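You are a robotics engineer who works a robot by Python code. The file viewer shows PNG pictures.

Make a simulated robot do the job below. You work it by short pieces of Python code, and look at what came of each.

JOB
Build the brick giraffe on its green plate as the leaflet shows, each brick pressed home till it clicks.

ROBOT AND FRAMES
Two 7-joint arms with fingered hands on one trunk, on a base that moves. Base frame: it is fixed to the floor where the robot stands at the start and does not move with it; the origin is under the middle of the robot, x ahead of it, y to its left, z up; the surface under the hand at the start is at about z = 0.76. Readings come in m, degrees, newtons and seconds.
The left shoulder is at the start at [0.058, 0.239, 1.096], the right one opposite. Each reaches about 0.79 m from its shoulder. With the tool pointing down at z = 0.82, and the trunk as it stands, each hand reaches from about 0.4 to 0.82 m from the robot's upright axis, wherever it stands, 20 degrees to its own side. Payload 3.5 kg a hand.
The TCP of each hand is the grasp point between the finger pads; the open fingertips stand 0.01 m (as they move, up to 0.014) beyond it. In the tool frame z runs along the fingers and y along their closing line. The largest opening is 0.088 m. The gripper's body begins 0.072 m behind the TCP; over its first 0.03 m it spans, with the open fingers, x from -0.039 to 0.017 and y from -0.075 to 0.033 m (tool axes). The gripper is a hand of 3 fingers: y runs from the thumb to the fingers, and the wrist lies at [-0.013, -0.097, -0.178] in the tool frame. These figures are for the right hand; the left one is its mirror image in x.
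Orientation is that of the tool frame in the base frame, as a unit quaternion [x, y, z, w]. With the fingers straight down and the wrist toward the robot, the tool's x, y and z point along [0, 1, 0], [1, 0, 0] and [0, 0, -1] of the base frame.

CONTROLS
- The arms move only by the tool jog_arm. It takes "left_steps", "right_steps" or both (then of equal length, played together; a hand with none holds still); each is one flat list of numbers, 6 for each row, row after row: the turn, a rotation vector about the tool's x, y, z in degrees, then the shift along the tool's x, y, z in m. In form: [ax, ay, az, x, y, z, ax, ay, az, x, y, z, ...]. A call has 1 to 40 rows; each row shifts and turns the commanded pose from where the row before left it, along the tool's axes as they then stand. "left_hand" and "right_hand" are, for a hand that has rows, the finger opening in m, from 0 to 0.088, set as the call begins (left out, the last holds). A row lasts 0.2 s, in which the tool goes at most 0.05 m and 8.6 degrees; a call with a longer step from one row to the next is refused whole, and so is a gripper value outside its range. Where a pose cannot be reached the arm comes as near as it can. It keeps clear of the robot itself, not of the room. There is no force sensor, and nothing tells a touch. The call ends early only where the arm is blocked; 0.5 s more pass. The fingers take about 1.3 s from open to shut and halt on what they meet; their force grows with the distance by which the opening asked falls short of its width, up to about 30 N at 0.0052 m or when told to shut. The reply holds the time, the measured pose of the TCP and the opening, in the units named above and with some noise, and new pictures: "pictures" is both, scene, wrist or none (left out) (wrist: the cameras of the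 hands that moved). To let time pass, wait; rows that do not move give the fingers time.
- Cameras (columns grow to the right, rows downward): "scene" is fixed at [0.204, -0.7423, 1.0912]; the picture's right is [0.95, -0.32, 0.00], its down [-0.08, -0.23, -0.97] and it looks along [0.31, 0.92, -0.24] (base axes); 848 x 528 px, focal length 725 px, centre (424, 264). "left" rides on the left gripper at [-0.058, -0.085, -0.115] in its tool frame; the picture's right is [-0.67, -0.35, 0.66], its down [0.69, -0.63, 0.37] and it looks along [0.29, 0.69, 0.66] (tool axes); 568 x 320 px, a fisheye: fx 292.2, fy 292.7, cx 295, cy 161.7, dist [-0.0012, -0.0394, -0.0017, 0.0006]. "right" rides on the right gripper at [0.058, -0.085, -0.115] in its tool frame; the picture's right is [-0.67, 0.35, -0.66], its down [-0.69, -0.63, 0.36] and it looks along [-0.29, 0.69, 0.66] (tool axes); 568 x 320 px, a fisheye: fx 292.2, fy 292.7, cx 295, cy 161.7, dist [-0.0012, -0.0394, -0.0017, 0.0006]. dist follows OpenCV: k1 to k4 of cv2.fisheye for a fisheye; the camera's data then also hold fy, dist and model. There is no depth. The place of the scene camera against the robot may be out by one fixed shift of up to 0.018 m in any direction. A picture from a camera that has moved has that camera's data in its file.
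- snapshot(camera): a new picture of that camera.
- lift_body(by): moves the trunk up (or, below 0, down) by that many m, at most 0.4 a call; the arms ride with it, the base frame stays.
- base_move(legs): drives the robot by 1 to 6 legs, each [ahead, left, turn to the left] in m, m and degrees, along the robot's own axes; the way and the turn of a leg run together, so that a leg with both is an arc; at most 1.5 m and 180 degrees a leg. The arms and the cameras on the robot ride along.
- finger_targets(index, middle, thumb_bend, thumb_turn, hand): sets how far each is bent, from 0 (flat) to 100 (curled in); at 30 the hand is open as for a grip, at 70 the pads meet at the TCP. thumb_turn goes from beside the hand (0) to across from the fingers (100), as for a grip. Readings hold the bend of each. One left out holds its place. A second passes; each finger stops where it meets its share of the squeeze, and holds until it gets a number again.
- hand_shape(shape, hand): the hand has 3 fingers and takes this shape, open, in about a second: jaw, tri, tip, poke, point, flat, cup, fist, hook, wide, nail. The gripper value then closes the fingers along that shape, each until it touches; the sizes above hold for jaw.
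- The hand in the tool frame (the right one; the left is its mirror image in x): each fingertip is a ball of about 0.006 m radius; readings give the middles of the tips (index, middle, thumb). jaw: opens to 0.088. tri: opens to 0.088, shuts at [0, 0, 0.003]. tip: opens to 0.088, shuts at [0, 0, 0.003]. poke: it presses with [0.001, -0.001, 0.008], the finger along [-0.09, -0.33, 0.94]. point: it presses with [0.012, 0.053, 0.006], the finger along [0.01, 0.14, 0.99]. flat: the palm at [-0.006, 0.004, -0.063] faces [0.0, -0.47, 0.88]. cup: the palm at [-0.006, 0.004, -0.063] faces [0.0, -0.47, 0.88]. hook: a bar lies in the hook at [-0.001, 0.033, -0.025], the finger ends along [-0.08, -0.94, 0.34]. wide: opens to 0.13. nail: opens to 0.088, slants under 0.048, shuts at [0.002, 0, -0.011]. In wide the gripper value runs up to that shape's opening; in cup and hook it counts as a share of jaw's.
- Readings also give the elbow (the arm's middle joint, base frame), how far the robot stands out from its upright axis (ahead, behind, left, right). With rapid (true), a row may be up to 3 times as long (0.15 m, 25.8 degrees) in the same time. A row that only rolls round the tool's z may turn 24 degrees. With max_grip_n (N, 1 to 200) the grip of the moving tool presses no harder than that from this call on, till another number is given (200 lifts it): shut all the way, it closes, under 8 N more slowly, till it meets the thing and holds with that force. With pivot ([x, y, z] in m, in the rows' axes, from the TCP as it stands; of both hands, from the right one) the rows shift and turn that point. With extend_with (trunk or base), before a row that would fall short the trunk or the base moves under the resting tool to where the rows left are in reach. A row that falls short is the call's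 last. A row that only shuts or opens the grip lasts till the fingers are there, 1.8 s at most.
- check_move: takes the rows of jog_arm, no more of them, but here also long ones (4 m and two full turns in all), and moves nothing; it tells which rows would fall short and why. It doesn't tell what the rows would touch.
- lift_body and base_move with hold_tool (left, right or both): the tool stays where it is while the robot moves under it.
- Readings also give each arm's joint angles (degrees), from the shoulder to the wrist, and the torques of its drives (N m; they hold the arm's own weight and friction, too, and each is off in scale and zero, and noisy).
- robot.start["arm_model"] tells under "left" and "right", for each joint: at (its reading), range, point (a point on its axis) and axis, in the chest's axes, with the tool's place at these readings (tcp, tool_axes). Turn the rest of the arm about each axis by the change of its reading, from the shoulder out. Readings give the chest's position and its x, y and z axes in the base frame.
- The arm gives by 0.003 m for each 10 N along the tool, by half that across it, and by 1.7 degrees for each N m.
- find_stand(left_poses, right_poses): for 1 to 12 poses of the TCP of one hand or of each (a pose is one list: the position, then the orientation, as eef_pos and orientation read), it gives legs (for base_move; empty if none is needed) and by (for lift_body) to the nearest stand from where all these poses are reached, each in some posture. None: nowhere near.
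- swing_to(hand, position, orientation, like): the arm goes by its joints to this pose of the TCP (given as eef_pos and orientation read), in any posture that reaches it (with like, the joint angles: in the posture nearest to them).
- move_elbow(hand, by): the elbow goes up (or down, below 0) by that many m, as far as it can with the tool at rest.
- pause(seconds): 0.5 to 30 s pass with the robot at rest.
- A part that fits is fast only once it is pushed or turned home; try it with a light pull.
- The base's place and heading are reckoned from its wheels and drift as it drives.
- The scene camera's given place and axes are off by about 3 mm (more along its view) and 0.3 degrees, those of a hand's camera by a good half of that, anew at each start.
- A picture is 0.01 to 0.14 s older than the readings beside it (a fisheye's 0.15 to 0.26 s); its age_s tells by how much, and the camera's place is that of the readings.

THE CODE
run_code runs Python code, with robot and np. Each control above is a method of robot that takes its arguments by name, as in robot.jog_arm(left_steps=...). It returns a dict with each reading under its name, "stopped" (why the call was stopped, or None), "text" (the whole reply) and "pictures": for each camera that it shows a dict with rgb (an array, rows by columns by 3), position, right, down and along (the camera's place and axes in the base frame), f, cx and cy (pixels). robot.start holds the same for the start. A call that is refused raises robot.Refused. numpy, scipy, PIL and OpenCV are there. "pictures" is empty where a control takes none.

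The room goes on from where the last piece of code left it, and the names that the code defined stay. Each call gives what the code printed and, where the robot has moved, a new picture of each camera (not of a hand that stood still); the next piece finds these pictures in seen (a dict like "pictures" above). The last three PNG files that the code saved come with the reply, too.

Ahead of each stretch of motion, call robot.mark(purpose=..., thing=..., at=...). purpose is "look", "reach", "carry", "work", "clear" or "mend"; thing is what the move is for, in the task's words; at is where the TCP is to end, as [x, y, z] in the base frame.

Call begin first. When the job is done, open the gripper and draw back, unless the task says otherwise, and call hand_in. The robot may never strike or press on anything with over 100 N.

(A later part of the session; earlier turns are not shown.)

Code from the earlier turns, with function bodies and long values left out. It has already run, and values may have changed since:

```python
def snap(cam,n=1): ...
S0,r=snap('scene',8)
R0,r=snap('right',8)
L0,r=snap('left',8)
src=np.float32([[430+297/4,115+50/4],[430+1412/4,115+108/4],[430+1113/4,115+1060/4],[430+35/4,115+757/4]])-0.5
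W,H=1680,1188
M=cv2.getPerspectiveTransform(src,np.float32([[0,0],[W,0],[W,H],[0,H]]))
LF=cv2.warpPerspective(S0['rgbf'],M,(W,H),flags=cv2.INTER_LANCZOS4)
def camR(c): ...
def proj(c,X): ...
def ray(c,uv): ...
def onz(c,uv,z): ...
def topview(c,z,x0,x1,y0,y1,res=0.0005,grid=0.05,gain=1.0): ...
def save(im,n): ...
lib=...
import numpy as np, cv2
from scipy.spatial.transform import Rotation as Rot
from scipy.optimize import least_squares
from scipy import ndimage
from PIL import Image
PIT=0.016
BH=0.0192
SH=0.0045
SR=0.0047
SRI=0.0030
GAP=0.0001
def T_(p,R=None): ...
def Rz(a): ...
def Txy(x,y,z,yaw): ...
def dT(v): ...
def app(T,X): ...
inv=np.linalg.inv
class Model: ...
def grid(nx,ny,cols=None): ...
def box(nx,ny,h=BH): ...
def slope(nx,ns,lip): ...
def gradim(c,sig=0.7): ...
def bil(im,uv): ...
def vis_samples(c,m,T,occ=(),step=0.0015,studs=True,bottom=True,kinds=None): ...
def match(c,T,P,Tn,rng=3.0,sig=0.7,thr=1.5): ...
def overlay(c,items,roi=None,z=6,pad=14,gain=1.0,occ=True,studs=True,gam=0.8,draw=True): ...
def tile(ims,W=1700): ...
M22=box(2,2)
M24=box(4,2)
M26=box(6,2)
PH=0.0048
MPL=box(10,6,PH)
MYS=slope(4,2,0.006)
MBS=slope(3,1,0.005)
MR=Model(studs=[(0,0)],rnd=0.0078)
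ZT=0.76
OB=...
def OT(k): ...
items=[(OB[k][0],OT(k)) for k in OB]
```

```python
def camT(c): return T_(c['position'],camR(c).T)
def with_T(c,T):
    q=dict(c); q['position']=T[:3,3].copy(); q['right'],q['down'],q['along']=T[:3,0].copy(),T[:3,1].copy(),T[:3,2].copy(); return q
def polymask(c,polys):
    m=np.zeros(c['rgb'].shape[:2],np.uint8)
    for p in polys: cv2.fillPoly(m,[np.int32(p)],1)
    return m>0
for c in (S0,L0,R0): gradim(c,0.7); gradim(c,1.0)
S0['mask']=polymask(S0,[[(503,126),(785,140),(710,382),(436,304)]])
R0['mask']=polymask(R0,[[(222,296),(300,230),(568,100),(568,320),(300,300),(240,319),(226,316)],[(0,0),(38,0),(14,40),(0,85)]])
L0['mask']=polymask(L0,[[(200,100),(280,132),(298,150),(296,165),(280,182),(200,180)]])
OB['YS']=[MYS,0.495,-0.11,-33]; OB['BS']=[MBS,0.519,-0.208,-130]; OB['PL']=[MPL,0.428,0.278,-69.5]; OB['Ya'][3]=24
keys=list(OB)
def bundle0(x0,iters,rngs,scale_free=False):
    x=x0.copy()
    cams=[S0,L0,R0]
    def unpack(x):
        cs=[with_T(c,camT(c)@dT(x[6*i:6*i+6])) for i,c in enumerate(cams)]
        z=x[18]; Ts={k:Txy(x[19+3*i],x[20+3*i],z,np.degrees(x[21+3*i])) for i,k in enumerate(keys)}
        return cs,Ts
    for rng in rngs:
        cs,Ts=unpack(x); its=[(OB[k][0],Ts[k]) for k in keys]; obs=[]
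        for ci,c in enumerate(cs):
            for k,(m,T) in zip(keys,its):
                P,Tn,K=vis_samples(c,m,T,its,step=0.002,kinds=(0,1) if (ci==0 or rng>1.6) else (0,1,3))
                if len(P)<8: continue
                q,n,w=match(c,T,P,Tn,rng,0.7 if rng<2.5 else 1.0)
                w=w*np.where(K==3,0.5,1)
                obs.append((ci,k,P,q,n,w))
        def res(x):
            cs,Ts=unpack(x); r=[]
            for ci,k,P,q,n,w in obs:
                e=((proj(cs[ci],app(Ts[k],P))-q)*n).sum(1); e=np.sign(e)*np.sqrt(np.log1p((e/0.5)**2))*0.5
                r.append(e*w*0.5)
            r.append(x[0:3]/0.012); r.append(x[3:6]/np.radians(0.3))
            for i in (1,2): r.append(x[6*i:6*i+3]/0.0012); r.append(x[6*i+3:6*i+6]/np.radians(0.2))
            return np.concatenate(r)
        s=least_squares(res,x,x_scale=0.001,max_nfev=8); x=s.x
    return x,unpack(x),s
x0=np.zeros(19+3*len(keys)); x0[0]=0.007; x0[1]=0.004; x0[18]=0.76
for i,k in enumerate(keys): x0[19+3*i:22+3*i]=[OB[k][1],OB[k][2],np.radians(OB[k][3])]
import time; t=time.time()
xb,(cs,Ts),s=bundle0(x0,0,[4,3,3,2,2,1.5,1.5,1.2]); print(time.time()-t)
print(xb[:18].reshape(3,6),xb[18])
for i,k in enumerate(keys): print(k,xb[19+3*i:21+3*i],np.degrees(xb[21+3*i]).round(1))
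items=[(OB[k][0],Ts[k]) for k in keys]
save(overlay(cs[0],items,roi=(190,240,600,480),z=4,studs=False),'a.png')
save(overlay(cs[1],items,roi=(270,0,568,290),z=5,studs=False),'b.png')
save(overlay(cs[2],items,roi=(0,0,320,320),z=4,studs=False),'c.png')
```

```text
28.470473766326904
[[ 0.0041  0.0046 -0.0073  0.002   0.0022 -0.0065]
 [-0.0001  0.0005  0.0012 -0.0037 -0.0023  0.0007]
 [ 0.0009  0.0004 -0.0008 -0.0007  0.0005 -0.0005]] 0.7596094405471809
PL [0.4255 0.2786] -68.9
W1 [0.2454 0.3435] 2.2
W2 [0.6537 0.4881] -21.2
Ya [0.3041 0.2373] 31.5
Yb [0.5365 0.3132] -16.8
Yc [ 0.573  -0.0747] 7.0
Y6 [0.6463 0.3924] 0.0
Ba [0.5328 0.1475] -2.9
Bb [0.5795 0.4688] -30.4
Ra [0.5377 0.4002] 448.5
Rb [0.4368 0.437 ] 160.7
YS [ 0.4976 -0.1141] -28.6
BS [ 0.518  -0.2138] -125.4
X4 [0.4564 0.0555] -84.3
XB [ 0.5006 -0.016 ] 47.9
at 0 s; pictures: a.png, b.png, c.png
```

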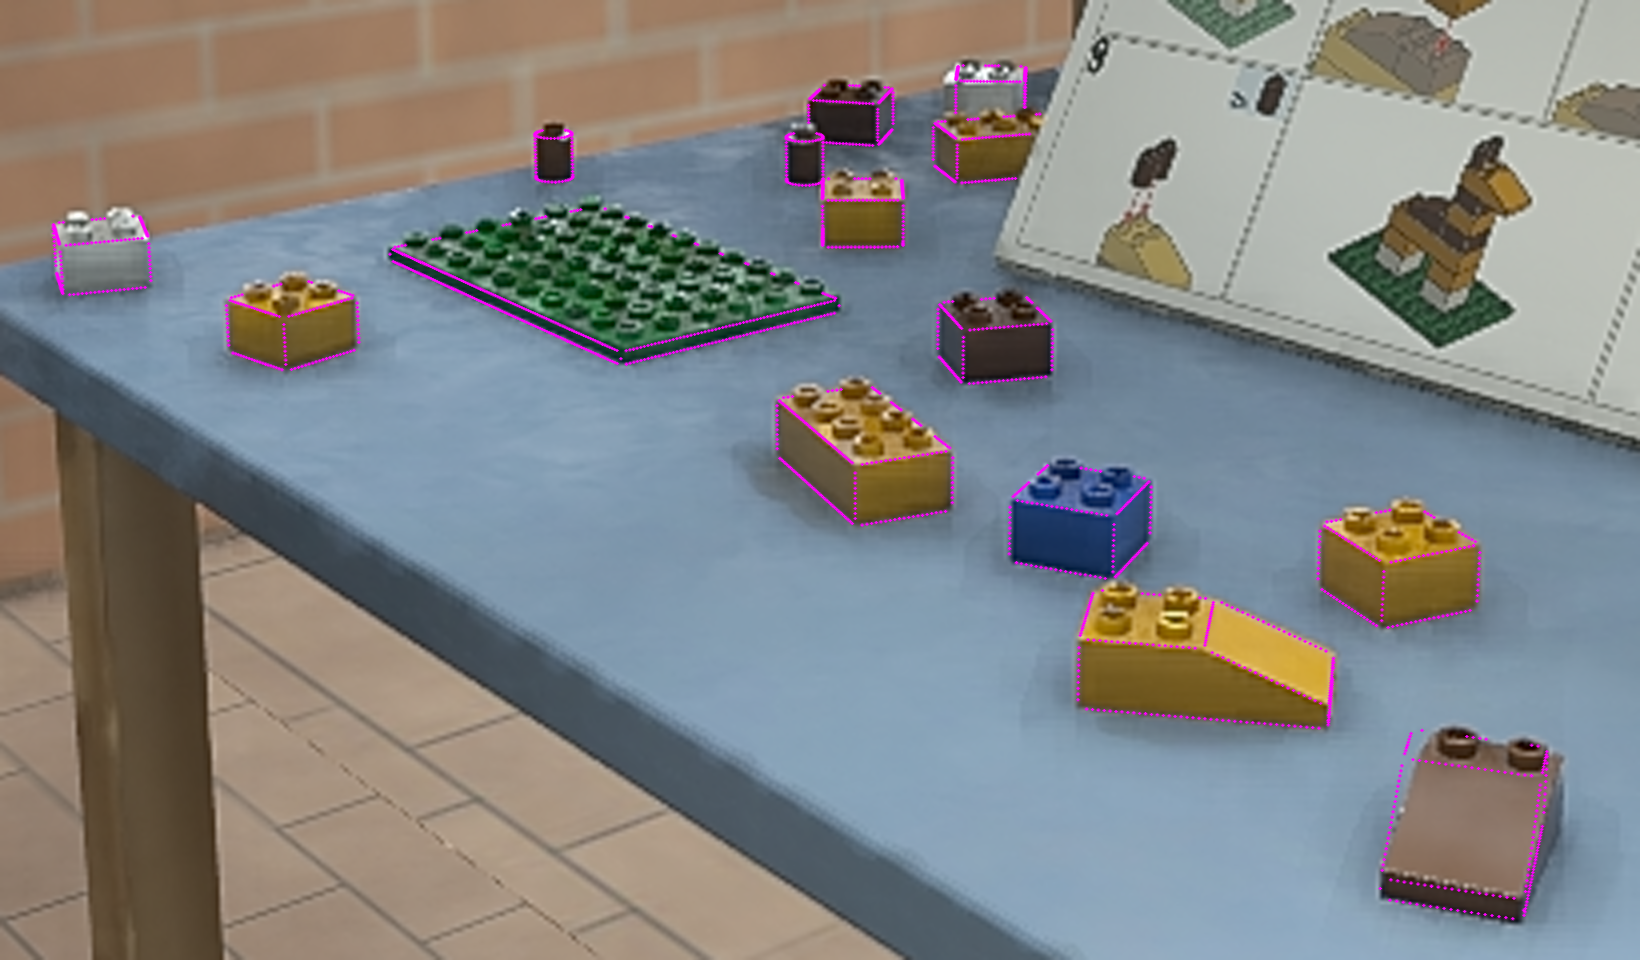

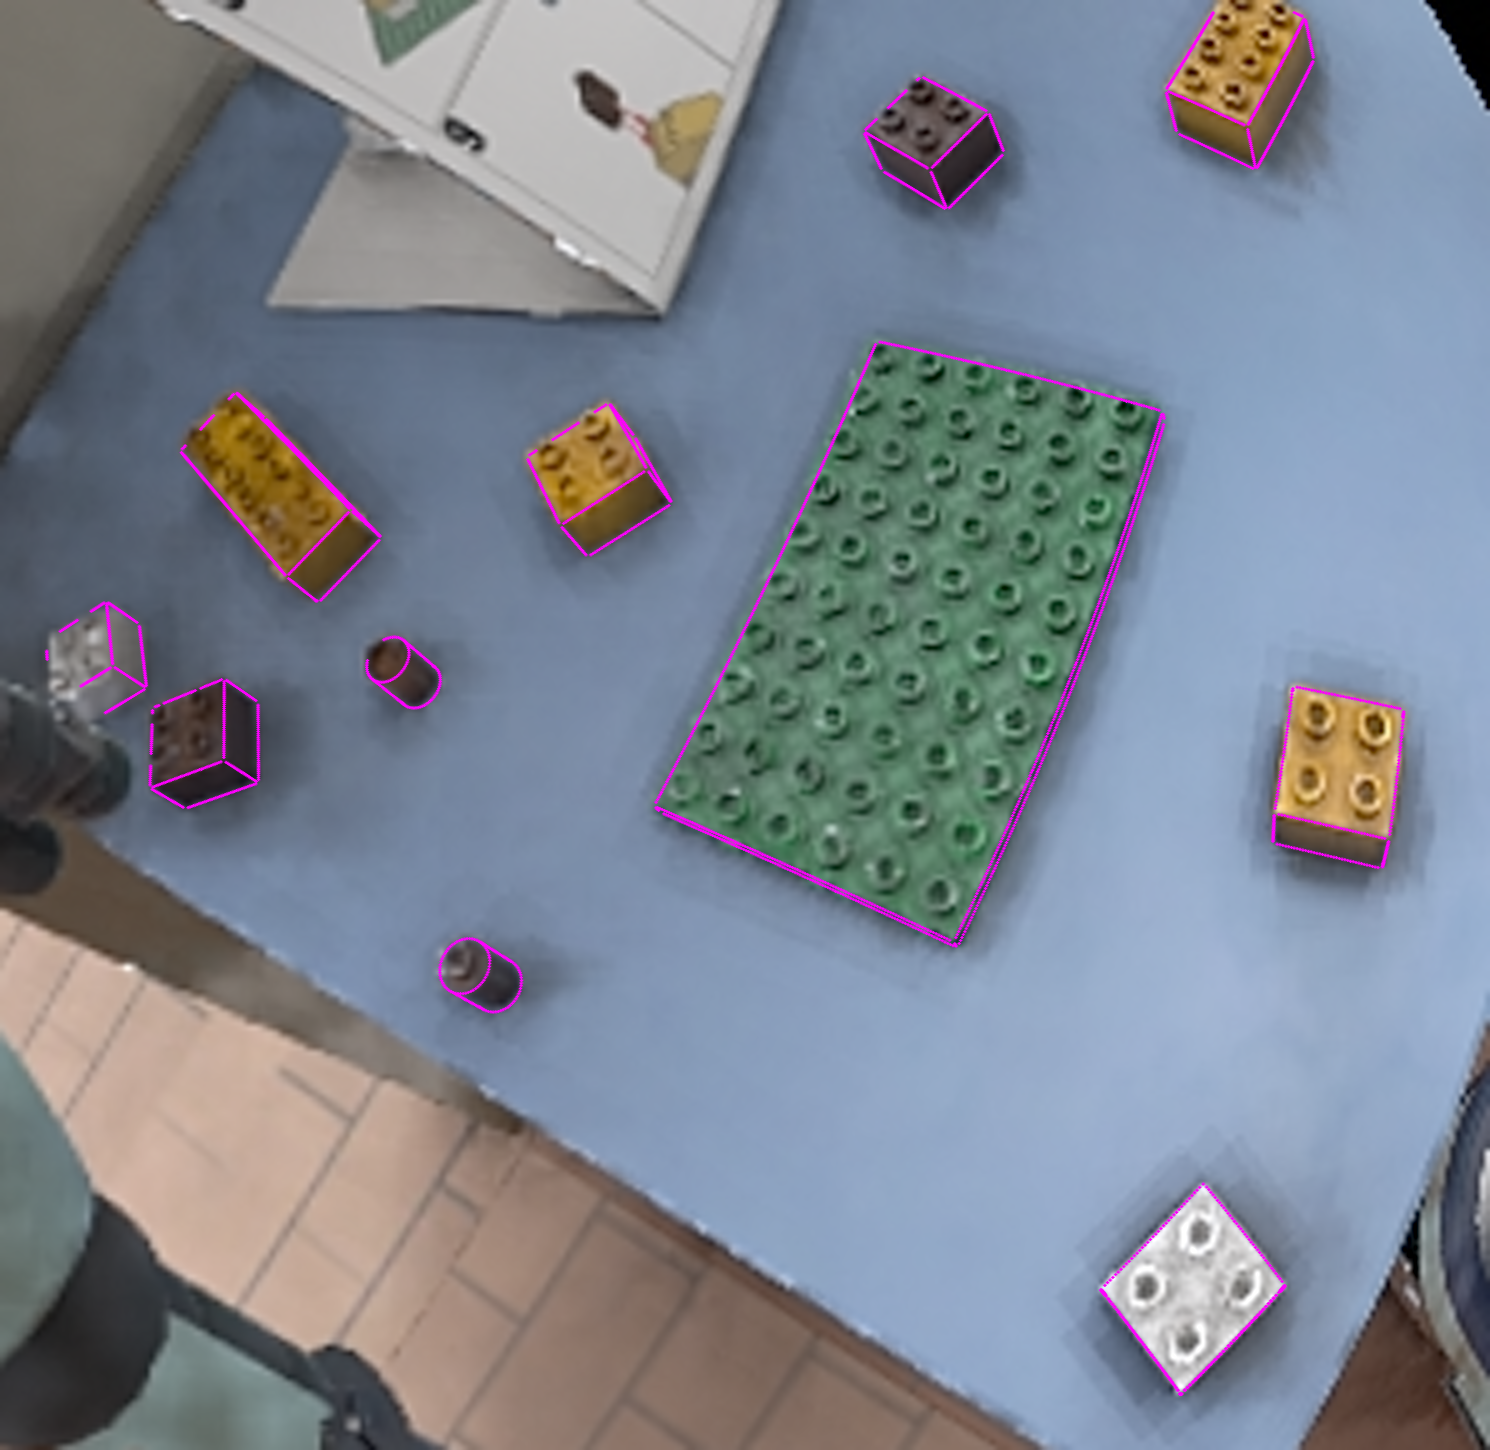

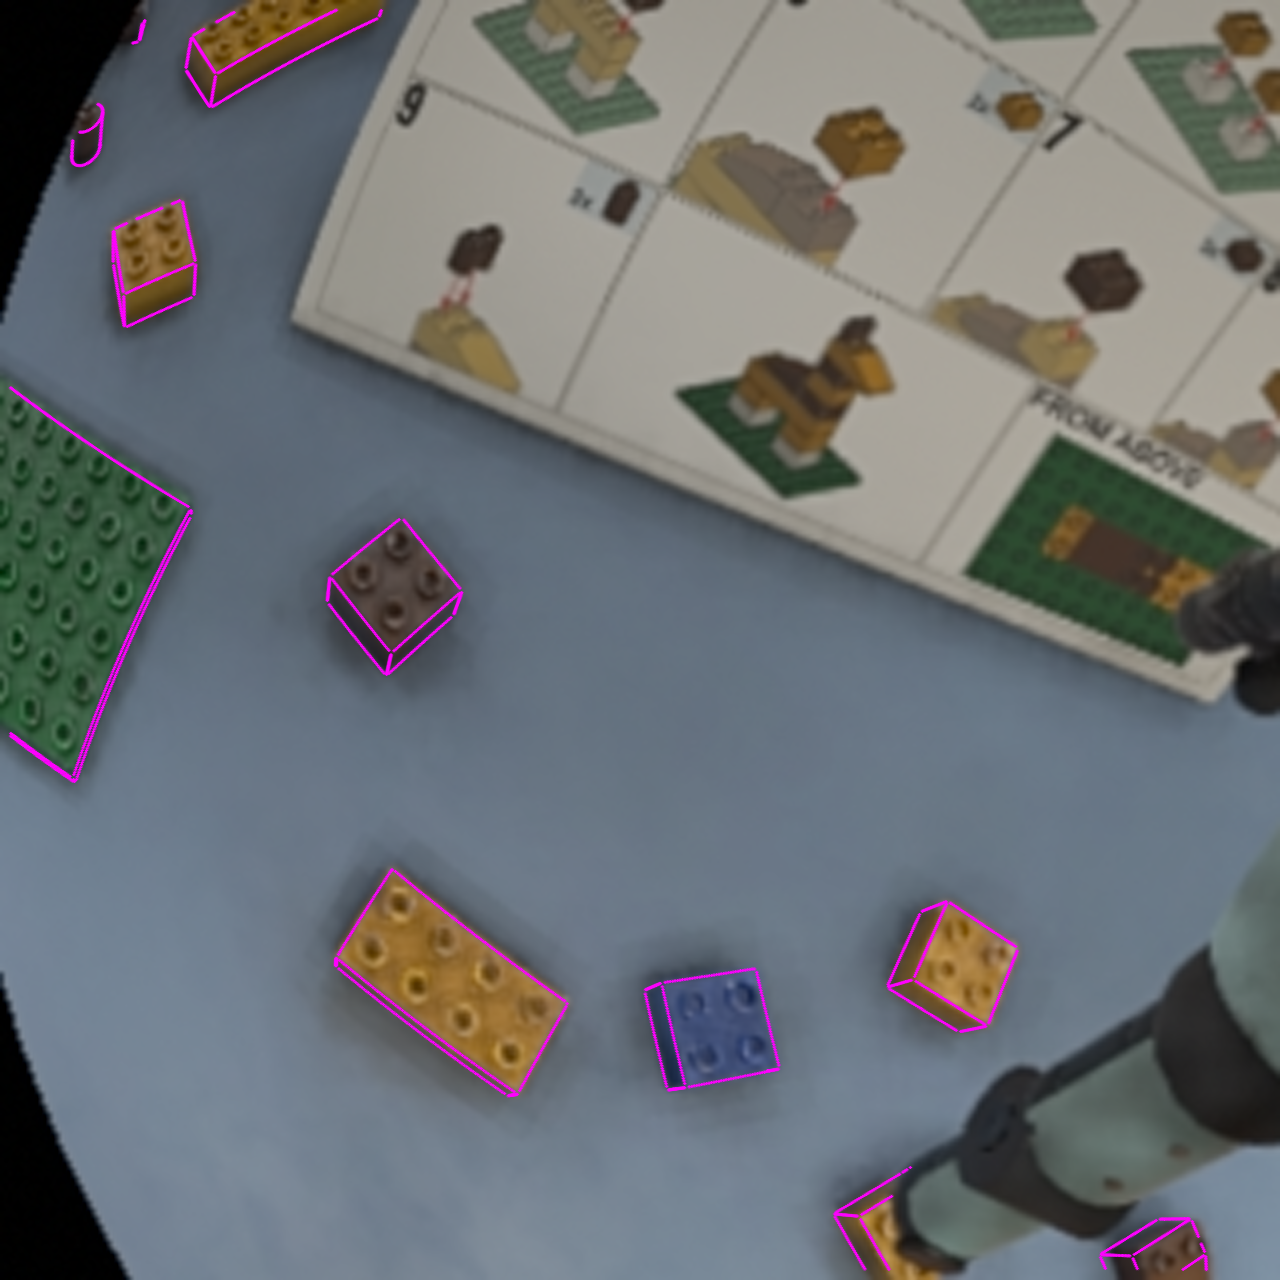

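```python
RD=np.array([[0,1,0],[1,0,0],[0,0,-1.]])
def Ttool(p,yaw): return T_(p,Rz(yaw)@RD)
def Tmeas(r,h): return T_(r[h+'_eef_pos'],Rot.from_quat(r[h+'_orientation']).as_matrix())
def rows_of(T0,Tl):
    out=[];A=T0
    for B in Tl:
        D=inv(A)@B; out+=list(np.degrees(Rot.from_matrix(D[:3,:3]).as_rotvec()))+list(D[:3,3]); A=B
    return [float(v) for v in out]
CMD={h:Tmeas(robot.start,h) for h in ('left','right')}
print(robot.start['left_eef_pos'],robot.start['left_orientation'])
r=robot.check_move(left_steps=rows_of(CMD['left'],[Ttool([0.2454,0.3435,0.83],2),Ttool([0.2454,0.3435,0.776],2),Ttool([0.2454,0.3435,0.83],2),Ttool([0.414,0.308,0.83],21),Ttool([0.414,0.308,0.78],21)]))
print(r)
r=robot.check_move(right_steps=rows_of(CMD['right'],[Ttool([0.518,-0.21,0.9],70),Ttool([0.518,-0.21,0.83],143),Ttool([0.518,-0.21,0.776],143)]))
print(r)
```

```text
[0.3108, 0.415, 0.9957] [0.708, 0.706, -0.001, -0.001]
{'stopped': None, 'text': 'left hand would fall short: row 1, 2, 3, 4, 5 (row 1: joint 4 at its end (1 is at the shoulder); short by 0.165 m and 2.0 degrees; another posture of the arm reaches the last pose; with extend_with the robot looks for a place from which the rows are in reach)\nleft fingertips at the last pose, as now bent (base frame): [[0.461, 0.321, 0.78], [0.457, 0.334, 0.779], [0.367, 0.29, 0.781]]', 'left hand would fall short': 'row 1, 2, 3, 4, 5 (row 1: joint 4 at its end (1 is at the shoulder); short by 0.165 m and 2.0 degrees; another posture of the arm reaches the last pose; with extend_with the robot looks for a place from which the rows are in reach)', 'left fingertips at the last pose, as now bent (base frame)': [[0.461, 0.321, 0.78], [0.457, 0.334, 0.779], [0.367, 0.29, 0.781]], 'pictures': {}}
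{'stopped': None, 'text': 'right hand would fall short: row 1, 2, 3 (row 1: joint 7 at its end (1 is at the shoulder); short by 0.071 m and 21.0 degrees; another posture of the arm reaches the last pose; with extend_with the robot looks for a place from which the rows are in reach)\nright fingertips at the last pose, as now bent (base frame): [[0.475, -0.186, 0.776], [0.483, -0.174, 0.775], [0.557, -0.241, 0.777]]', 'right hand would fall short': 'row 1, 2, 3 (row 1: joint 7 at its end (1 is at the shoulder); short by 0.071 m and 21.0 degrees; another posture of the arm reaches the last pose; with extend_with the robot looks for a place from which the rows are in reach)', 'right fingertips at the last pose, as now bent (base frame)': [[0.475, -0.186, 0.776], [0.483, -0.174, 0.775], [0.557, -0.241, 0.777]], 'pictures': {}}
at 0 s; pictures: scene
```

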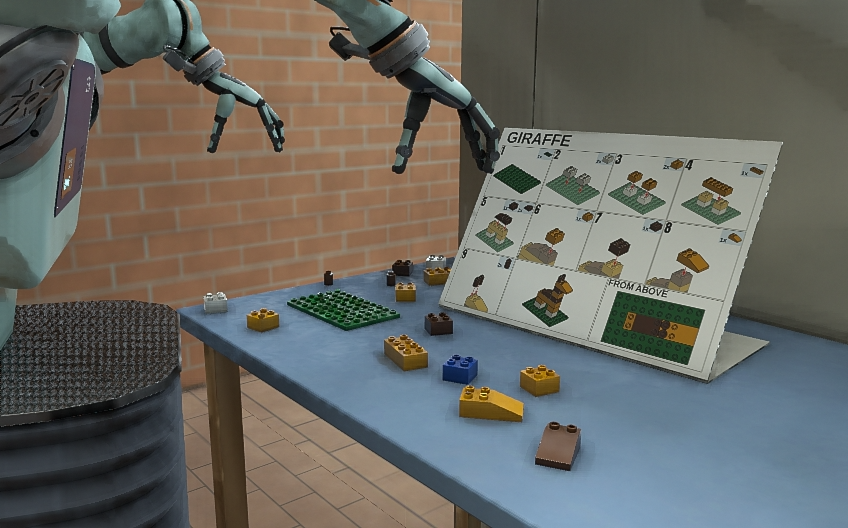

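```python
AM=robot.start['arm_model']
def chestT(r): 
    R=np.array(r['chest axes']).T; u,s,vt=np.linalg.svd(R); return T_(r['chest position'],u@vt)
def rod(a,t):
    K=np.array([[0,-a[2],a[1]],[a[2],0,-a[0]],[-a[1],a[0],0]]); return np.eye(3)+np.sin(t)*K+(1-np.cos(t))*K@K
AMn={}
for h in AM:
    a=AM[h]; ax=np.array(a['axis']); ax/=np.linalg.norm(ax,axis=1,keepdims=True)
    R=np.array(a['tool_axes']).T; u,s,vt=np.linalg.svd(R)
    AMn[h]=dict(at=np.array(a['at']),rg=np.array(a['range']),pt=np.array(a['point']),ax=ax,T=T_(a['tcp'],u@vt))
def fk(h,q,Tc):
    a=AMn[h]; T=Tc.copy(); pts=[];axs=[]
    for i in range(7):
        pts.append(app(T,a['pt'][i])); axs.append(T[:3,:3]@a['ax'][i])
        R=rod(a['ax'][i],np.radians(q[i]-a['at'][i])); T=T@T_(a['pt'][i]-R@a['pt'][i],R)
    return T@a['T'],np.array(pts),np.array(axs)
def jac(h,q,Tc):
    T,p,a=fk(h,q,Tc); return np.vstack([np.cross(a,T[:3,3]-p).T,a.T]),T,p
def ik(h,Tg,q0,Tc,it=60,margin=3,center=0.0):
    q=np.array(q0,float); rg=AMn[h]['rg']
    for i in range(it):
        J,T,p=jac(h,q,Tc); e=np.r_[Tg[:3,3]-T[:3,3],0.2*Rot.from_matrix(Tg[:3,:3]@T[:3,:3].T).as_rotvec()]
        if np.linalg.norm(e)<2e-4 and (center==0 or i>8): break
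        J[3:]*=0.2; act=np.ones(7)
        for k in range(3):
            Ja=J*act; Ji=Ja.T@inv(Ja@Ja.T+1e-4*np.eye(6)); dq=np.degrees(Ji@e)
            if center and i<it-10:
                u=(q-rg.mean(1))/(np.diff(rg)[:,0]/2); dq+=(np.diag(act)-Ji@Ja)@(-center*u**5)
            bad=((q+dq<rg[:,0]+margin)&(dq<0))|((q+dq>rg[:,1]-margin)&(dq>0))
            if not (bad&(act>0)).any(): break
            act[bad]=0
        m=np.abs(dq).max(); 
        if m>15: dq*=15/m
        q=np.clip(q+dq,rg[:,0]+margin,rg[:,1]-margin)
    return q,np.linalg.norm(e),p
Tc0=chestT(robot.start)
for h in AM: print(fk(h,robot.start[h+'_joint angles'],Tc0)[0], fk(h,robot.start[h+'_joint angles'],Tc0)[1])
def pq(T): return [float(v) for v in list(T[:3,3])+list(Rot.from_matrix(T[:3,:3]).as_quat())]
Lp=[Ttool([0.2454,0.3435,0.776],2),Ttool([0.3041,0.2373,0.776],31),Ttool([0.654,0.488,0.776],60),Ttool([0.646,0.392,0.776],90),Ttool([0.414,0.308,0.78],21),Ttool([0.44,0.25,0.92],21)]
print(robot.find_stand(left_poses=[pq(T) for T in Lp])['text'])
print(robot.find_stand(left_poses=[pq(T) for T in Lp],right_poses=[pq(Ttool([0.518,-0.21,0.776],143)),pq(Ttool([0.4255,0.28,0.84],21))])['text'])
```

```text
[[ 0.0006  1.      0.0004  0.3084]
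 [ 1.     -0.0006  0.0004  0.4145]
 [ 0.0004  0.0004 -1.      0.9982]
 [ 0.      0.      0.      1.    ]] [[ 0.0712  0.1728  1.0886]
 [ 0.0585  0.2385  1.0969]
 [ 0.02    0.3201  1.0918]
 [-0.0458  0.5223  1.0904]
 [ 0.0436  0.5096  1.1225]
 [ 0.2114  0.4272  1.176 ]
 [ 0.2445  0.4273  1.1321]]
[[ 0.002   1.      0.0011  0.4817]
 [ 1.     -0.002   0.0013  0.0014]
 [ 0.0013  0.0011 -1.      1.0061]
 [ 0.      0.      0.      1.    ]] [[ 0.0712 -0.1732  1.0885]
 [ 0.0902 -0.2301  1.1193]
 [ 0.155  -0.246   1.1802]
 [ 0.3194 -0.2588  1.3146]
 [ 0.3568 -0.1762  1.2829]
 [ 0.3846 -0.0114  1.1837]
 [ 0.4177 -0.0114  1.1399]]
legs: [[0.3, -0.225, 0.0]]
by: -0.1
legs: None
by: None
at 0 s; pictures: scene
```

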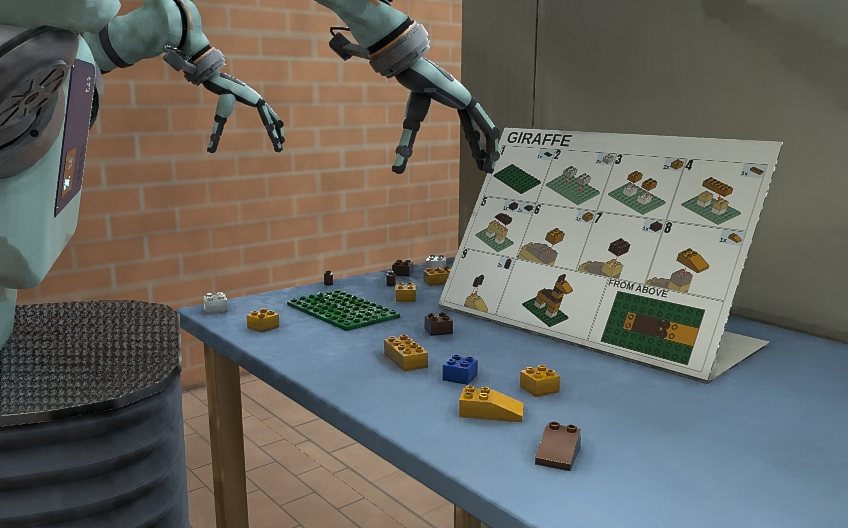

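```python
OP={k:[xb[19+3*i],xb[20+3*i],np.degrees(xb[21+3*i])] for i,k in enumerate(keys)}
OP['W2'][2]=-30; OP['BS']=[0.5195,-0.214,-130]
rng_=np.random.default_rng(0)
def margin(h,q): rg=AMn[h]['rg']; return np.minimum(q-rg[:,0],rg[:,1]-q).min()
def best(h,Tg,Tc,n=5,q0=None):
    b=None
    q0=np.array(robot.start[h+'_joint angles']) if q0 is None else q0
    seeds=[q0]+SEED[h]
    for s in seeds[:n]:
        q,e,p=ik(h,Tg,s,Tc,it=40,center=8)
        if e<1e-3 and np.sign(q[5])==np.sign(q0[5]):
            m=margin(h,q)
            if b is None or m>b[0]: b=(m,q,p)
    return b
SEED={'right':[np.array([80,60,-80,110,-90,70,-60.]),np.array([20,60,-60,110,-110,80,-30.]),np.array([100,40,-90,60,-90,70,0.])],
      'left':[np.array([30,70,75,110,100,-80,50.]),np.array([100,50,90,110,100,-70,80.]),np.array([100,40,90,60,90,-70,0.])]}
def wrap(a): return (a+180)%360-180
def table(Tc,hands=('left','right')):
    for k in ['W1','Ya','W2','Y6','Yb','Bb','Ba','Yc','YS','BS','PL']:
        x,y,a=OP[k]
        yaws=[a+90*i for i in range(4)] if k not in('Y6','YS','BS') else [a+90,a-90]
        for h in hands:
            s=f'{k} {h}: '
            for yw in sorted(wrap(np.array(yaws))):
                b=best(h,Ttool([x,y,0.776 if k!='PL' else 0.85],yw),Tc)
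                if b: s+=f'[{yw:.0f}: m{b[0]:.0f} q4={b[1][3]:.0f} q6={b[1][5]:.0f} q7={b[1][6]:.0f} ez={b[2][3][2]:.2f}] '
            print(s)
t=time.time(); table(Tc0); print(time.time()-t)
```

```text
W1 left: [-88: m16 q4=128 q6=-92 q7=-47 ez=0.97] 
W1 right: 
Ya left: [-148: m23 q4=121 q6=-114 q7=-57 ez=0.97] [-58: m7 q4=137 q6=-17 q7=119 ez=1.20] 
Ya right: [32: m11 q4=89 q6=69 q7=-83 ez=1.13] [122: m23 q4=74 q6=49 q7=128 ez=1.04] 
W2 left: [60: m51 q4=53 q6=-86 q7=99 ez=0.99] 
W2 right: 
Y6 left: [90: m41 q4=45 q6=-121 q7=131 ez=0.95] 
Y6 right: 
Yb left: [-107: m32 q4=61 q6=-132 q7=-48 ez=0.93] [-17: m40 q4=104 q6=-106 q7=16 ez=0.82] [73: m3 q4=97 q6=-150 q7=169 ez=0.92] 
Yb right: 
Bb left: [-30: m63 q4=65 q6=-89 q7=-19 ez=0.92] [60: m54 q4=82 q6=-110 q7=90 ez=0.88] 
Bb right: 
Ba left: [-93: m52 q4=81 q6=-99 q7=-30 ez=0.92] [-3: m35 q4=109 q6=-109 q7=57 ez=0.82] 
Ba right: [-3: m23 q4=64 q6=70 q7=-93 ez=1.10] [87: m35 q4=54 q6=50 q7=129 ez=1.03] 
Yc left: [-83: m35 q4=56 q6=-77 q7=-21 ez=0.95] [7: m29 q4=70 q6=-104 q7=106 ez=0.94] 
Yc right: [-83: m31 q4=58 q6=104 q7=-66 ez=1.10] [7: m17 q4=96 q6=49 q7=-86 ez=1.15] [97: m62 q4=64 q6=64 q7=90 ez=1.04] 
YS left: [-119: m30 q4=51 q6=-90 q7=-44 ez=0.97] 
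YS right: [-119: m39 q4=72 q6=124 q7=-41 ez=1.08] [61: m25 q4=105 q6=77 q7=146 ez=0.91] 
BS left: [-40: m18 q4=58 q6=-72 q7=55 ez=0.96] 
BS right: [-40: m18 q4=110 q6=76 q7=-60 ez=1.17] [140: m57 q4=63 q6=99 q7=30 ez=1.06] 
PL left: [-69: m27 q4=117 q6=-97 q7=-6 ez=0.94] [21: m8 q4=134 q6=-69 q7=140 ez=1.22] 
PL right: [21: m11 q4=63 q6=67 q7=-107 ez=1.14] [111: m13 q4=37 q6=67 q7=108 ez=1.07] 
12.715040445327759
at 0 s; pictures: none, as the robot has not moved
```

```python
def rodb(a,t):
    K=np.array([[0,-a[2],a[1]],[a[2],0,-a[0]],[-a[1],a[0],0]]); return np.eye(3)+np.sin(t)[:,None,None]*K+(1-np.cos(t))[:,None,None]*(K@K)
def fkb(h,Q):
    a=AMn[h]; N=len(Q); R=np.tile(np.eye(3),(N,1,1)); p=np.zeros((N,3)); pts=np.zeros((N,7,3)); axs=np.zeros((N,7,3))
    for i in range(7):
        pts[:,i]=R@a['pt'][i]+p; axs[:,i]=R@a['ax'][i]
        R=R@rodb(a['ax'][i],np.radians(Q[:,i]-a['at'][i])); p=pts[:,i]-R@a['pt'][i]
    return R@a['T'][:3,3]+p,R@a['T'][:3,:3],pts,axs
def ikb(h,Tg,Q,it=45,center=10):
    rg=AMn[h]['rg'].copy(); Q=Q.copy()
    if h=='left': rg[5]=[-164,0]
    else: rg[5]=[0,164]
    for i in range(it):
        p,R,pts,axs=fkb(h,Q)
        e=np.concatenate([Tg[:,:3,3]-p,0.2*Rot.from_matrix(Tg[:,:3,:3]@R.transpose(0,2,1)).as_rotvec()],1)
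        J=np.concatenate([np.cross(axs,p[:,None]-pts),0.2*axs],2).transpose(0,2,1)
        Ji=J.transpose(0,2,1)@inv(J@J.transpose(0,2,1)+2e-4*np.eye(6))
        dq=np.degrees((Ji@e[...,None])[...,0])
        if i<it-8:
            g=np.exp(-(Q-rg[:,0])/20)-np.exp(-(rg[:,1]-Q)/20)
            dq+=((np.eye(7)-Ji@J)@(3*center*g)[...,None])[...,0]
        m=np.abs(dq).max(1,keepdims=True); dq*=np.minimum(1,20/(m+1e-9))
        Q=np.clip(Q+dq,rg[:,0],rg[:,1])
    mg=np.minimum(Q-rg[:,0],rg[:,1]-Q)
    return Q,np.linalg.norm(e,axis=1),mg,pts
SD={'right':np.array([[142,41,-110,113,-116,71,-97],[80,60,-80,110,-90,70,-60.],[20,60,-60,110,-110,80,-30.],[100,40,-90,60,-90,70,0.],[60,40,-60,60,0,70,60.],[100,40,-90,60,60,70,0.]]),
 'left':np.array([[-45,72,75,140,113,-86,51],[30,70,75,110,100,-80,50.],[100,50,90,110,100,-70,80.],[100,40,90,60,90,-70,0.],[60,40,60,60,0,-70,-60.],[100,40,90,60,-60,-70,0.]])}
def solve_many(h,Tl,Tc):
    Tg=inv(Tc)@np.array(Tl); n=len(SD[h])
    Q,e,mg,pts=ikb(h,np.repeat(Tg,n,0),np.tile(SD[h],(len(Tg),1)))
    m=np.where(e<1e-3,mg.min(1),-100*e).reshape(-1,n); i=m.argmax(1); idx=np.arange(len(Tg))*n+i
    return m.max(1),Q[idx],app(Tc,pts[idx]),mg[idx].argmin(1)+1
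Tb0=Txy(-0.0025,-0.0005,0,0.2)
def table2(Tc):
    for h in ('left','right'):
        L=[];N=[]
        for k in ['W1','Ya','W2','Y6','Yb','Bb','Ba','Yc','YS','BS']:
            x,y,a=OP[k]
            for yw in sorted(wrap(np.array([a+90*i for i in range(4)] if k not in('Y6','YS','BS') else [a+90,a-90]))): L.append(Ttool([x,y,0.776],yw)); N.append((k,yw))
        for k,p in (('P0',[0.414,0.308,0.78]),('P1',[0.437,0.249,0.93])):
            for yw in (-159,-69,21,111): L.append(Ttool(p,yw)); N.append((k,yw))
        m,Q,pts,j=solve_many(h,L,Tc); d={}
        for (k,yw),mm,q,p,jj in zip(N,m,Q,pts,j):
            if mm>0: d.setdefault(k,[]).append(f'{yw:.0f}:m{mm:.0f}(j{jj}) ez{p[3,2]:.2f}')
        for k in d: print(h[0],k,' | '.join(d[k]))
t=time.time()
for b in [(0,0,0,0),(-0.05,0,0,21),(0,0,0.08,21),(-0.1,0.1,0,21)]:
    print('---',b); table2(Txy(*b)@inv(Tb0)@Tc0)
print(time.time()-t)
print(onz(cs[0],np.array([[178,308],[300,388],[500,512]]),0.76))
```

```text
--- (0, 0, 0, 0)
l W1 -178:m15(j4) ez1.08 | -88:m16(j4) ez0.97
l Ya -148:m22(j4) ez1.00 | -58:m3(j4) ez0.90
l W2 -30:m11(j4) ez1.02 | 60:m52(j4) ez0.94
l Y6 90:m44(j2) ez0.94
l Yb -107:m30(j5) ez0.96 | -17:m39(j4) ez0.87 | 73:m24(j2) ez0.83
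l Bb -30:m64(j4) ez0.91 | 60:m54(j6) ez0.90
l Ba -93:m53(j5) ez0.91 | -3:m34(j4) ez0.85 | 87:m1(j2) ez0.87
l Yc -83:m37(j2) ez0.96 | 7:m34(j2) ez0.98
l YS -119:m30(j2) ez0.97
l BS -40:m22(j2) ez0.99
l P0 -159:m14(j5) ez1.04 | -69:m32(j4) ez0.91 | 21:m9(j4) ez0.82
l P1 -159:m9(j2) ez1.16 | -69:m24(j4) ez0.99 | 21:m9(j4) ez1.25
r W1 92:m2(j2) ez1.07
r Ya 32:m10(j2) ez1.13 | 122:m22(j2) ez1.04
r Ba -3:m23(j2) ez1.10 | 87:m35(j2) ez1.04
r Yc -83:m35(j3) ez1.09 | 7:m13(j5) ez1.12 | 97:m63(j4) ez1.03
r YS -119:m38(j3) ez1.10 | 61:m25(j7) ez0.92
r BS -40:m21(j5) ez0.90 | 140:m62(j6) ez1.05
r P1 21:m23(j2) ez1.20 | 111:m25(j2) ez1.14
--- (-0.05, 0, 0, 21)
l W1 -88:m35(j4) ez0.93 | 2:m7(j4) ez0.85 | 92:m7(j2) ez0.80
l Ya -148:m19(j5) ez1.00 | -58:m27(j4) ez0.87 | 32:m16(j4) ez0.79
l Yb -17:m50(j2) ez0.94 | 73:m34(j2) ez0.98
l Ba -3:m40(j2) ez0.97
l P0 -159:m11(j2) ez1.04 | -69:m56(j5) ez0.92 | 21:m37(j4) ez0.85
l P1 -159:m4(j3) ez1.14 | -69:m44(j5) ez1.00 | 21:m34(j4) ez1.09
r W1 2:m4(j2) ez1.10 | 92:m30(j2) ez1.09
r Ya -148:m21(j2) ez1.04 | -58:m14(j2) ez1.09 | 32:m16(j5) ez1.16 | 122:m38(j7) ez0.96
r Yb 73:m25(j7) ez1.02
r Ba -3:m25(j5) ez1.13 | 87:m36(j7) ez0.97
r Yc -173:m31(j4) ez1.05 | -83:m35(j3) ez1.11 | 7:m6(j5) ez1.11 | 97:m68(j4) ez1.00
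r YS -119:m41(j3) ez1.11 | 61:m28(j7) ez0.92
r BS -40:m19(j5) ez0.89 | 140:m67(j6) ez1.07
r P0 21:m29(j2) ez1.11 | 111:m38(j2) ez1.06
r P1 -69:m17(j2) ez1.15 | 21:m35(j5) ez1.22 | 111:m49(j7) ez1.16
--- (0, 0, 0.08, 21)
l W1 -88:m35(j4) ez0.97 | 2:m12(j4) ez0.91 | 92:m19(j2) ez0.87
l Ya -148:m33(j5) ez1.02 | -58:m27(j4) ez0.92 | 32:m18(j4) ez0.87
l Yb -17:m49(j2) ez0.97 | 73:m31(j2) ez0.98
l Bb 60:m32(j4) ez1.03
l Ba -93:m13(j4) ez1.06 | -3:m39(j2) ez0.98
l P0 -159:m25(j5) ez1.05 | -69:m59(j4) ez0.98 | 21:m35(j4) ez0.91 | 111:m2(j2) ez0.92
l P1 -69:m46(j4) ez1.02 | 21:m26(j4) ez0.94
r W1 92:m20(j5) ez1.10
r Ya -148:m14(j2) ez1.07 | -58:m4(j2) ez1.10 | 32:m22(j5) ez0.93 | 122:m34(j5) ez0.99
r Yb 73:m16(j7) ez1.04
r Ba -3:m24(j5) ez0.93 | 87:m33(j7) ez0.99
r Yc -173:m46(j4) ez1.09 | -83:m34(j3) ez1.15 | 97:m63(j4) ez1.04
r YS -119:m42(j3) ez1.14 | 61:m21(j5) ez0.96
r BS -40:m23(j5) ez0.93 | 140:m66(j4) ez1.09
r P0 21:m19(j2) ez1.14 | 111:m33(j2) ez1.07
r P1 -69:m16(j2) ez1.20 | 21:m28(j5) ez1.27 | 111:m36(j7) ez1.09
--- (-0.1, 0.1, 0, 21)
l W1 -88:m36(j4) ez0.91 | 2:m12(j4) ez0.83
l Ya -148:m22(j5) ez0.98 | -58:m36(j4) ez0.88 | 32:m24(j6) ez0.82
l Yb -17:m37(j2) ez0.98
l Ba -3:m15(j2) ez1.01
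l P0 -69:m48(j2) ez0.94 | 21:m49(j2) ez0.94
l P1 -69:m48(j2) ez1.03 | 21:m50(j2) ez1.10
r W1 -178:m32(j2) ez1.04 | -88:m9(j2) ez1.07 | 2:m23(j2) ez1.15 | 92:m26(j5) ez1.09
r Ya -148:m44(j2) ez1.06 | -58:m35(j2) ez1.13 | 32:m10(j5) ez0.89 | 122:m41(j4) ez0.96
r Yb -17:m31(j2) ez1.07 | 73:m29(j7) ez1.07
r Ba -93:m32(j4) ez1.06 | -3:m19(j5) ez1.13 | 87:m53(j7) ez0.99
r Yc -83:m36(j5) ez1.11 | 7:m19(j5) ez1.09 | 97:m51(j4) ez1.06
r YS -119:m40(j3) ez1.11 | 61:m43(j7) ez1.05
r BS -40:m10(j5) ez1.13 | 140:m33(j4) ez1.05
r P0 -69:m19(j2) ez1.06 | 21:m20(j5) ez1.13 | 111:m55(j2) ez1.01
r P1 -159:m10(j6) ez1.13 | -69:m35(j3) ez1.20 | 21:m29(j5) ez1.21 | 111:m58(j7) ez1.15
2.037494659423828
[[ 0.1919  0.3658  0.76  ]
 [ 0.3186  0.0088  0.76  ]
 [ 0.4298 -0.2842  0.76  ]]
at 0 s; pictures: none, as the robot has not moved
```

```python
def Tpl(): return Txy(OP['PL'][0],OP['PL'][1],0.7596,OP['PL'][2])
def slot(col,lev,row=2.5): return app(Tpl(),[(col-4.5)*PIT,(row-2.5)*PIT,PH+lev*BH])
JOB=[('W1',2.5,0),('W2',6.5,0),('Ya',2.5,1),('Yb',6.5,1),('Y6',4.5,2),('Bb',6.5,3),('BS',4.5,3),('Yc',6.5,4),('Ba',6.5,5),('YS',7,6),('Ra',6,7),('Rb',6,7)]
poses=[];idx={}
def add(key,T):
    if key not in idx: idx[key]=len(poses); poses.append(T)
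    return idx[key]
opts={}
for k,col,lev in JOB:
    x,y,a=OP[k]; o=[]
    if k[0]=='R': gy=[-60,-20,20]; 
    elif k in('Y6','YS','BS'): gy=wrap(np.array([a+90,a-90]))
    else: gy=wrap(np.array([a+90*i for i in range(4)]))
    for g in gy:
        if k=='YS': py=[wrap(g+(-69-a))]
        elif k=='BS': py=[wrap(g+(111-a))]
        elif k in('Y6','Bb'): py=[21]
        elif k[0]=='R': py=[-69]
        else: py=[21,-69]
        for p in py:
            o.append((g,p,add((k,g),Ttool([x,y,0.776],g)),add((k,g,'h'),Ttool([x,y,0.84],g)),add((col,lev,round(p)),Ttool(slot(col,lev)+[0,0,0.016],p)),add((col,lev,round(p),'h'),Ttool(slot(col,lev)+[0,0,0.06],p))))
    opts[k]=o
print(len(poses))
def score(b,verbose=False):
    Tc=Txy(*b)@inv(Tb0)@Tc0; M={h:solve_many(h,poses,Tc)[0] for h in('left','right')}; out=[]
    for k,o in opts.items():
        c=[(min(M[h][list(i[2:])]),h,i[0],i[1]) for i in o for h in M if abs(i[0]-i[1])<130]
        c.sort(reverse=True); out.append(c[0][0])
        if verbose: print(k,[(round(m),h[0],round(g),round(p)) for m,h,g,p in c if m>0])
    return np.array(out)
t=time.time(); score((0,0,0,0),True); print(time.time()-t)
res=[]
for b in [(0,0,0.05,0),(0,0,0.1,0),(0,0,0,7),(0,0,0,14),(-0.04,0,0,0),(-0.04,0.05,0,0),(-0.04,0.1,0,0),(-0.04,0.15,0,0),(-0.02,0.06,0,8),(-0.02,0.1,0.05,8),(-0.02,0.1,0.1,8),(0,0.05,0.1,8),(0.03,0,0.1,15),(0.03,-0.05,0.0,0),(0.0,-0.08,0.0,0),(0.03,-0.08,0.0,10),(-0.06,0.15,0,-10)]:
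    s=score(b); print(b,s.round(0),s.min().round(0))
```

```text
118
W1 [(11, 'l', -88, -69), (10, 'l', -178, -69), (9, 'l', -88, 21)]
W2 [(27, 'l', 60, -69), (11, 'l', -30, -69), (8, 'l', 60, 21), (8, 'l', -30, 21)]
Ya [(17, 'l', -148, -69)]
Yb [(26, 'l', -17, -69), (21, 'l', -107, -69), (7, 'l', 73, 21), (7, 'l', -17, 21), (7, 'l', -107, 21)]
Y6 [(7, 'l', 90, 21)]
Bb [(5, 'l', 60, 21), (5, 'l', -30, 21)]
BS [(11, 'r', 140, 21), (6, 'l', -40, -159)]
Yc [(24, 'l', 7, -69), (24, 'l', -83, -69), (18, 'r', 97, 21), (18, 'r', -83, 21), (13, 'r', 7, 21), (6, 'l', 7, 21), (6, 'l', -83, 21)]
Ba [(24, 'l', -3, -69), (24, 'l', -93, -69), (20, 'r', 87, 21), (20, 'r', -3, 21), (5, 'l', -3, 21), (5, 'l', -93, 21)]
YS [(22, 'r', 61, 21), (6, 'l', -119, -159)]
Ra [(24, 'l', 20, -69), (24, 'l', -20, -69), (24, 'l', -60, -69)]
Rb [(24, 'l', -20, -69), (24, 'l', -60, -69), (20, 'l', 20, -69)]
1.2745616436004639
(0, 0, 0.05, 0) [14. 31. 21. 30.  7.  8.  7. 26. 25. 19. 24. 24.] 7.0
(0, 0, 0.1, 0) [20. 28. 26. 35. -0. 12. 12. 26. 28. 15. 26. 26.] -0.0
(0, 0, 0, 7) [13. 33. 17. 32.  9. 11. 19. 27. 30. 23. 30. 30.] 9.0
(0, 0, 0, 14) [17. -1. 19. 38. -2. 16. 28. 31. 36. 21. 36. 36.] -2.0
(-0.04, 0, 0, 0) [16. 26. 15. 35. -1. 13. 11. 31. 33. 22. 33. 33.] -1.0
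(-0.04, 0.05, 0, 0) [14. 33. 18. 32. -0. 13. 21. 28. 30. 31. 30. 30.] -0.0
(-0.04, 0.1, 0, 0) [20. 32. 22. 31. -0. 15. 29. 29. 31. 32. 28. 28.] -0.0
(-0.04, 0.15, 0, 0) [21. 32. 25. 31. -1. 16. -0. 24. 29. 28. 28. 28.] -1.0
(-0.02, 0.06, 0, 8) [22. 30. 23. 35. -2. 16. 29. 28. 32. 30. 32. 32.] -2.0
(-0.02, 0.1, 0.05, 8) [20. 17. 29. 37. -3. 22. 20. 19. 33. 22. 31. 31.] -3.0
(-0.02, 0.1, 0.1, 8) [15. -2. 35. 43. -4. 28. 16. 15. 35. 17. 33. 33.] -4.0
(0, 0.05, 0.1, 8) [16. -1. 33. 39. -3. 20. 21. 20. 32. 22. 29. 29.] -3.0
(0.03, 0, 0.1, 15) [21. -2. 32. 41. -3. 19. 19. 22. 34. 17. 31. 31.] -3.0
(0.03, -0.05, 0.0, 0) [16. 26. 14. 25.  3.  4.  3. 23. 23. 12. 24. 24.] 3.0
(0.0, -0.08, 0.0, 0) [19. 32. 12. 35. 11. 11.  5. 33. 32.  8. 25. 25.] 5.0
(0.03, -0.08, 0.0, 10) [20. 27. 13. 35. 11.  8.  6. 33. 33. 18. 27. 27.] 6.0
(-0.06, 0.15, 0, -10) [13. 28. 22. 27. 11. 13. -5. 31. 30. 35. 24. 24.] -5.0
at 0 s; pictures: none, as the robot has not moved
```

```python
from scipy.spatial.transform import Slerp
ST=dict(robot.start); LOG=[]
def yaw_of(T): return np.degrees(np.arctan2(T[1,1],T[0,1]))
def tilt_of(T): return np.degrees([T[0,2],T[1,2]])
def path(T0,way,vmax=0.04,wmax=7.5,blend=0.03,nmin=2,rotw=None):
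    # way: list of poses; corners rounded; eased timing
    Ts=[T0]+list(way); P=np.array([T[:3,3] for T in Ts]); Rs=Rot.from_matrix([T[:3,:3] for T in Ts])
    L=np.linalg.norm(np.diff(P,axis=0),axis=1); A=np.array([np.degrees((Rs[i].inv()*Rs[i+1]).magnitude()) for i in range(len(L))])
    d=np.maximum(np.maximum(L/vmax,A/wmax),1e-4); s=np.r_[0,np.cumsum(d)]
    def at(u):
        return np.stack([np.interp(u,s,P[:,k]) for k in range(3)],-1),Slerp(s,Rs)(np.clip(u,0,s[-1]))
    tot=s[-1]; ramp=min(3.0,max(1.0,tot*0.8)); n=max(nmin,int(np.ceil(tot+ramp)))
    t=(np.arange(n)+.5); v=np.minimum(1,np.minimum(t,n-t)/ramp); u=np.cumsum(v); u*=tot/u[-1]
    out=[]
    for ui in u:
        hw=min(blend/vmax,ui,tot-ui); uu=ui+np.linspace(-1,1,9)*hw; p,R=at(uu)
        out.append(T_(p.mean(0),R.mean().as_matrix()))
    out[-1]=Ts[-1]; return out
def report(r,h):
    T=Tmeas(r,h); C=CMD[h]
    print(f"{h} t={r['clock']} stopped={r['stopped']} pos={T[:3,3]} yaw={yaw_of(T):.2f} tilt={tilt_of(T).round(2)} meas-cmd={(1000*(T[:3,3]-C[:3,3])).round(1)}mm grip={r[h+'_grip_width']}")
    print('   q',r[h+'_joint angles'],'elbow',r[h+'_elbow'],'tq',r[h+'_joint torques'])
def run(h,Tl,grip=None,check=False,quiet=False,**kw):
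    global ST
    rows=rows_of(CMD[h],Tl)
    if check:
        r=robot.check_move(**{h+'_steps':rows}); print(len(Tl),'rows:',r['text']); return r
    a={h+'_steps':rows}
    if grip is not None: a[h+'_hand']=float(grip)
    r=robot.jog_arm(**a,**kw); CMD[h]=Tl[-1].copy(); ST=r; LOG.append((h,CMD[h].copy(),r))
    if not quiet: report(r,h)
    if r['stopped'] or 'short' in r['text']: print('!!',r['text'])
    return r
def mark(p,thing,at): robot.mark(purpose=p,thing=thing,at=[float(v) for v in (at[:3,3] if np.ndim(at)==2 else at)])
x,y,a=OP['W1']
pl=path(CMD['left'],[Ttool([0.275,0.385,0.92],-70),Ttool([x,y,0.85],a-90),Ttool([x,y,0.82],a-90)])
run('left',pl,check=True)
run('left',pl+[Ttool([x,y,0.776],a-90),Ttool([x,y,0.83],a-90),Ttool(slot(2.5,0)+[0,0,0.06],-69),Ttool(slot(2.5,0)+[0,0,0.016],-69)],check=True)
```

```text
16 rows: every row is in reach
left fingertips at the last pose, as now bent (base frame): [[0.242, 0.294, 0.819], [0.256, 0.294, 0.818], [0.243, 0.393, 0.82]]
20 rows: every row is in reach
left fingertips at the last pose, as now bent (base frame): [[0.426, 0.261, 0.78], [0.44, 0.265, 0.779], [0.395, 0.355, 0.781]]
at 0 s; pictures: scene
```

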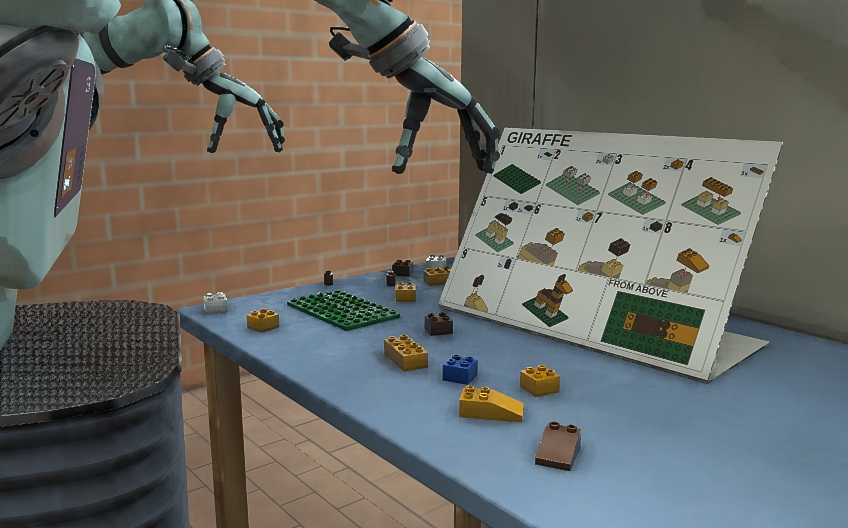

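```python
x,y,a=OP['W1']
mark('reach','white 2x2 brick',[x,y,0.776])
pl=path(CMD['left'],[Ttool([0.275,0.385,0.92],-70),Ttool([x,y,0.85],a-90),Ttool([x,y,0.812],a-90)])
r=run('left',pl,grip=0.056)
print(r['text'])
L1,_=snap('left',6); S1,_=snap('scene',3)
print(L1['position'], inv(Tmeas(r,'left'))@camT(L1), inv(Tmeas(robot.start,'left'))@camT(L0))
items=[(OB[k][0],Ts[k]) for k in keys]
save(overlay(with_T(L1,camT(L1)@dT(xb[6:12])),items,roi=(0,0,568,320),z=3),'a.png')
```

```text
left t=3.7 stopped=None pos=[0.245  0.3436 0.8127] yaw=-87.48 tilt=[ 0.12 -0.11] meas-cmd=[-0.4  0.1  0.7]mm grip=0.0558
   q [-24.4, 58.9, 26.7, 132.3, 131.2, -100.2, -38.8] elbow [-0.0288, 0.5021, 0.9702] tq [-0.52, 7.74, 4.68, 2.36, 0.28, 0.2, -0.02]
clock: 3.7
left_eef_pos: [0.245, 0.3436, 0.8127]
left_orientation: [1.0, 0.022, 0.001, 0.001]
left_grip_width: 0.0558
left_shape: jaw
left_bend: [45.0, 44.0, 45.0, 99.0]
left_fingertips: [[-0.005, 0.0336, 0.0037], [0.0095, 0.0346, 0.0024], [0.0006, -0.0338, 0.0032]]
left_joint angles: [-24.4, 58.9, 26.7, 132.3, 131.2, -100.2, -38.8]
left_joint torques: [-0.52, 7.74, 4.68, 2.36, 0.28, 0.2, -0.02]
left_elbow: [-0.0288, 0.5021, 0.9702]
right_eef_pos: [0.4836, 0.0031, 1.0031]
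right_orientation: [0.707, 0.707, -0.001, 0.0]
right_grip_width: 0.0877
right_shape: jaw
right_bend: [30.0, 30.0, 30.0, 97.0]
right_fingertips: [[0.0048, 0.0489, 0.0018], [-0.0098, 0.0496, 0.0028], [0.0011, -0.05, 0.0011]]
right_joint angles: [142.1, 41.3, -109.9, 113.0, -115.7, 71.3, -96.9]
right_joint torques: [10.98, 3.58, 4.65, -3.9, -0.27, -0.02, 0.12]
right_elbow: [0.3171, -0.2574, 1.3146]
left joints allow a turn about the tool's z of: [140.0, -40.0]
trunk travel left (down, up): [-0.175, 0.28]
robot x, y, heading: [-0.0025, -0.0005, 0.2]
stands out: [0.548, 0.23, 0.575, 0.326]
chest position: [0.0353, 0.0025, 1.0946]
chest axes: [[0.978, -0.0003, -0.2085], [0.0, 1.0, -0.0014], [0.2085, 0.0014, 0.978]]
[0.1835 0.4244 0.9282] [[-0.6704  0.685   0.2853 -0.0577]
 [-0.3489 -0.6304  0.6935 -0.0832]
 [ 0.6549  0.3653  0.6616 -0.1158]
 [ 0.      0.      0.      1.    ]] [[-0.6716  0.6842  0.2844 -0.0576]
 [-0.3469 -0.6295  0.6953 -0.0847]
 [ 0.6547  0.3683  0.6601 -0.1155]
 [ 0.      0.      0.      1.    ]]
at 4 s; pictures: scene, left, a.png
```

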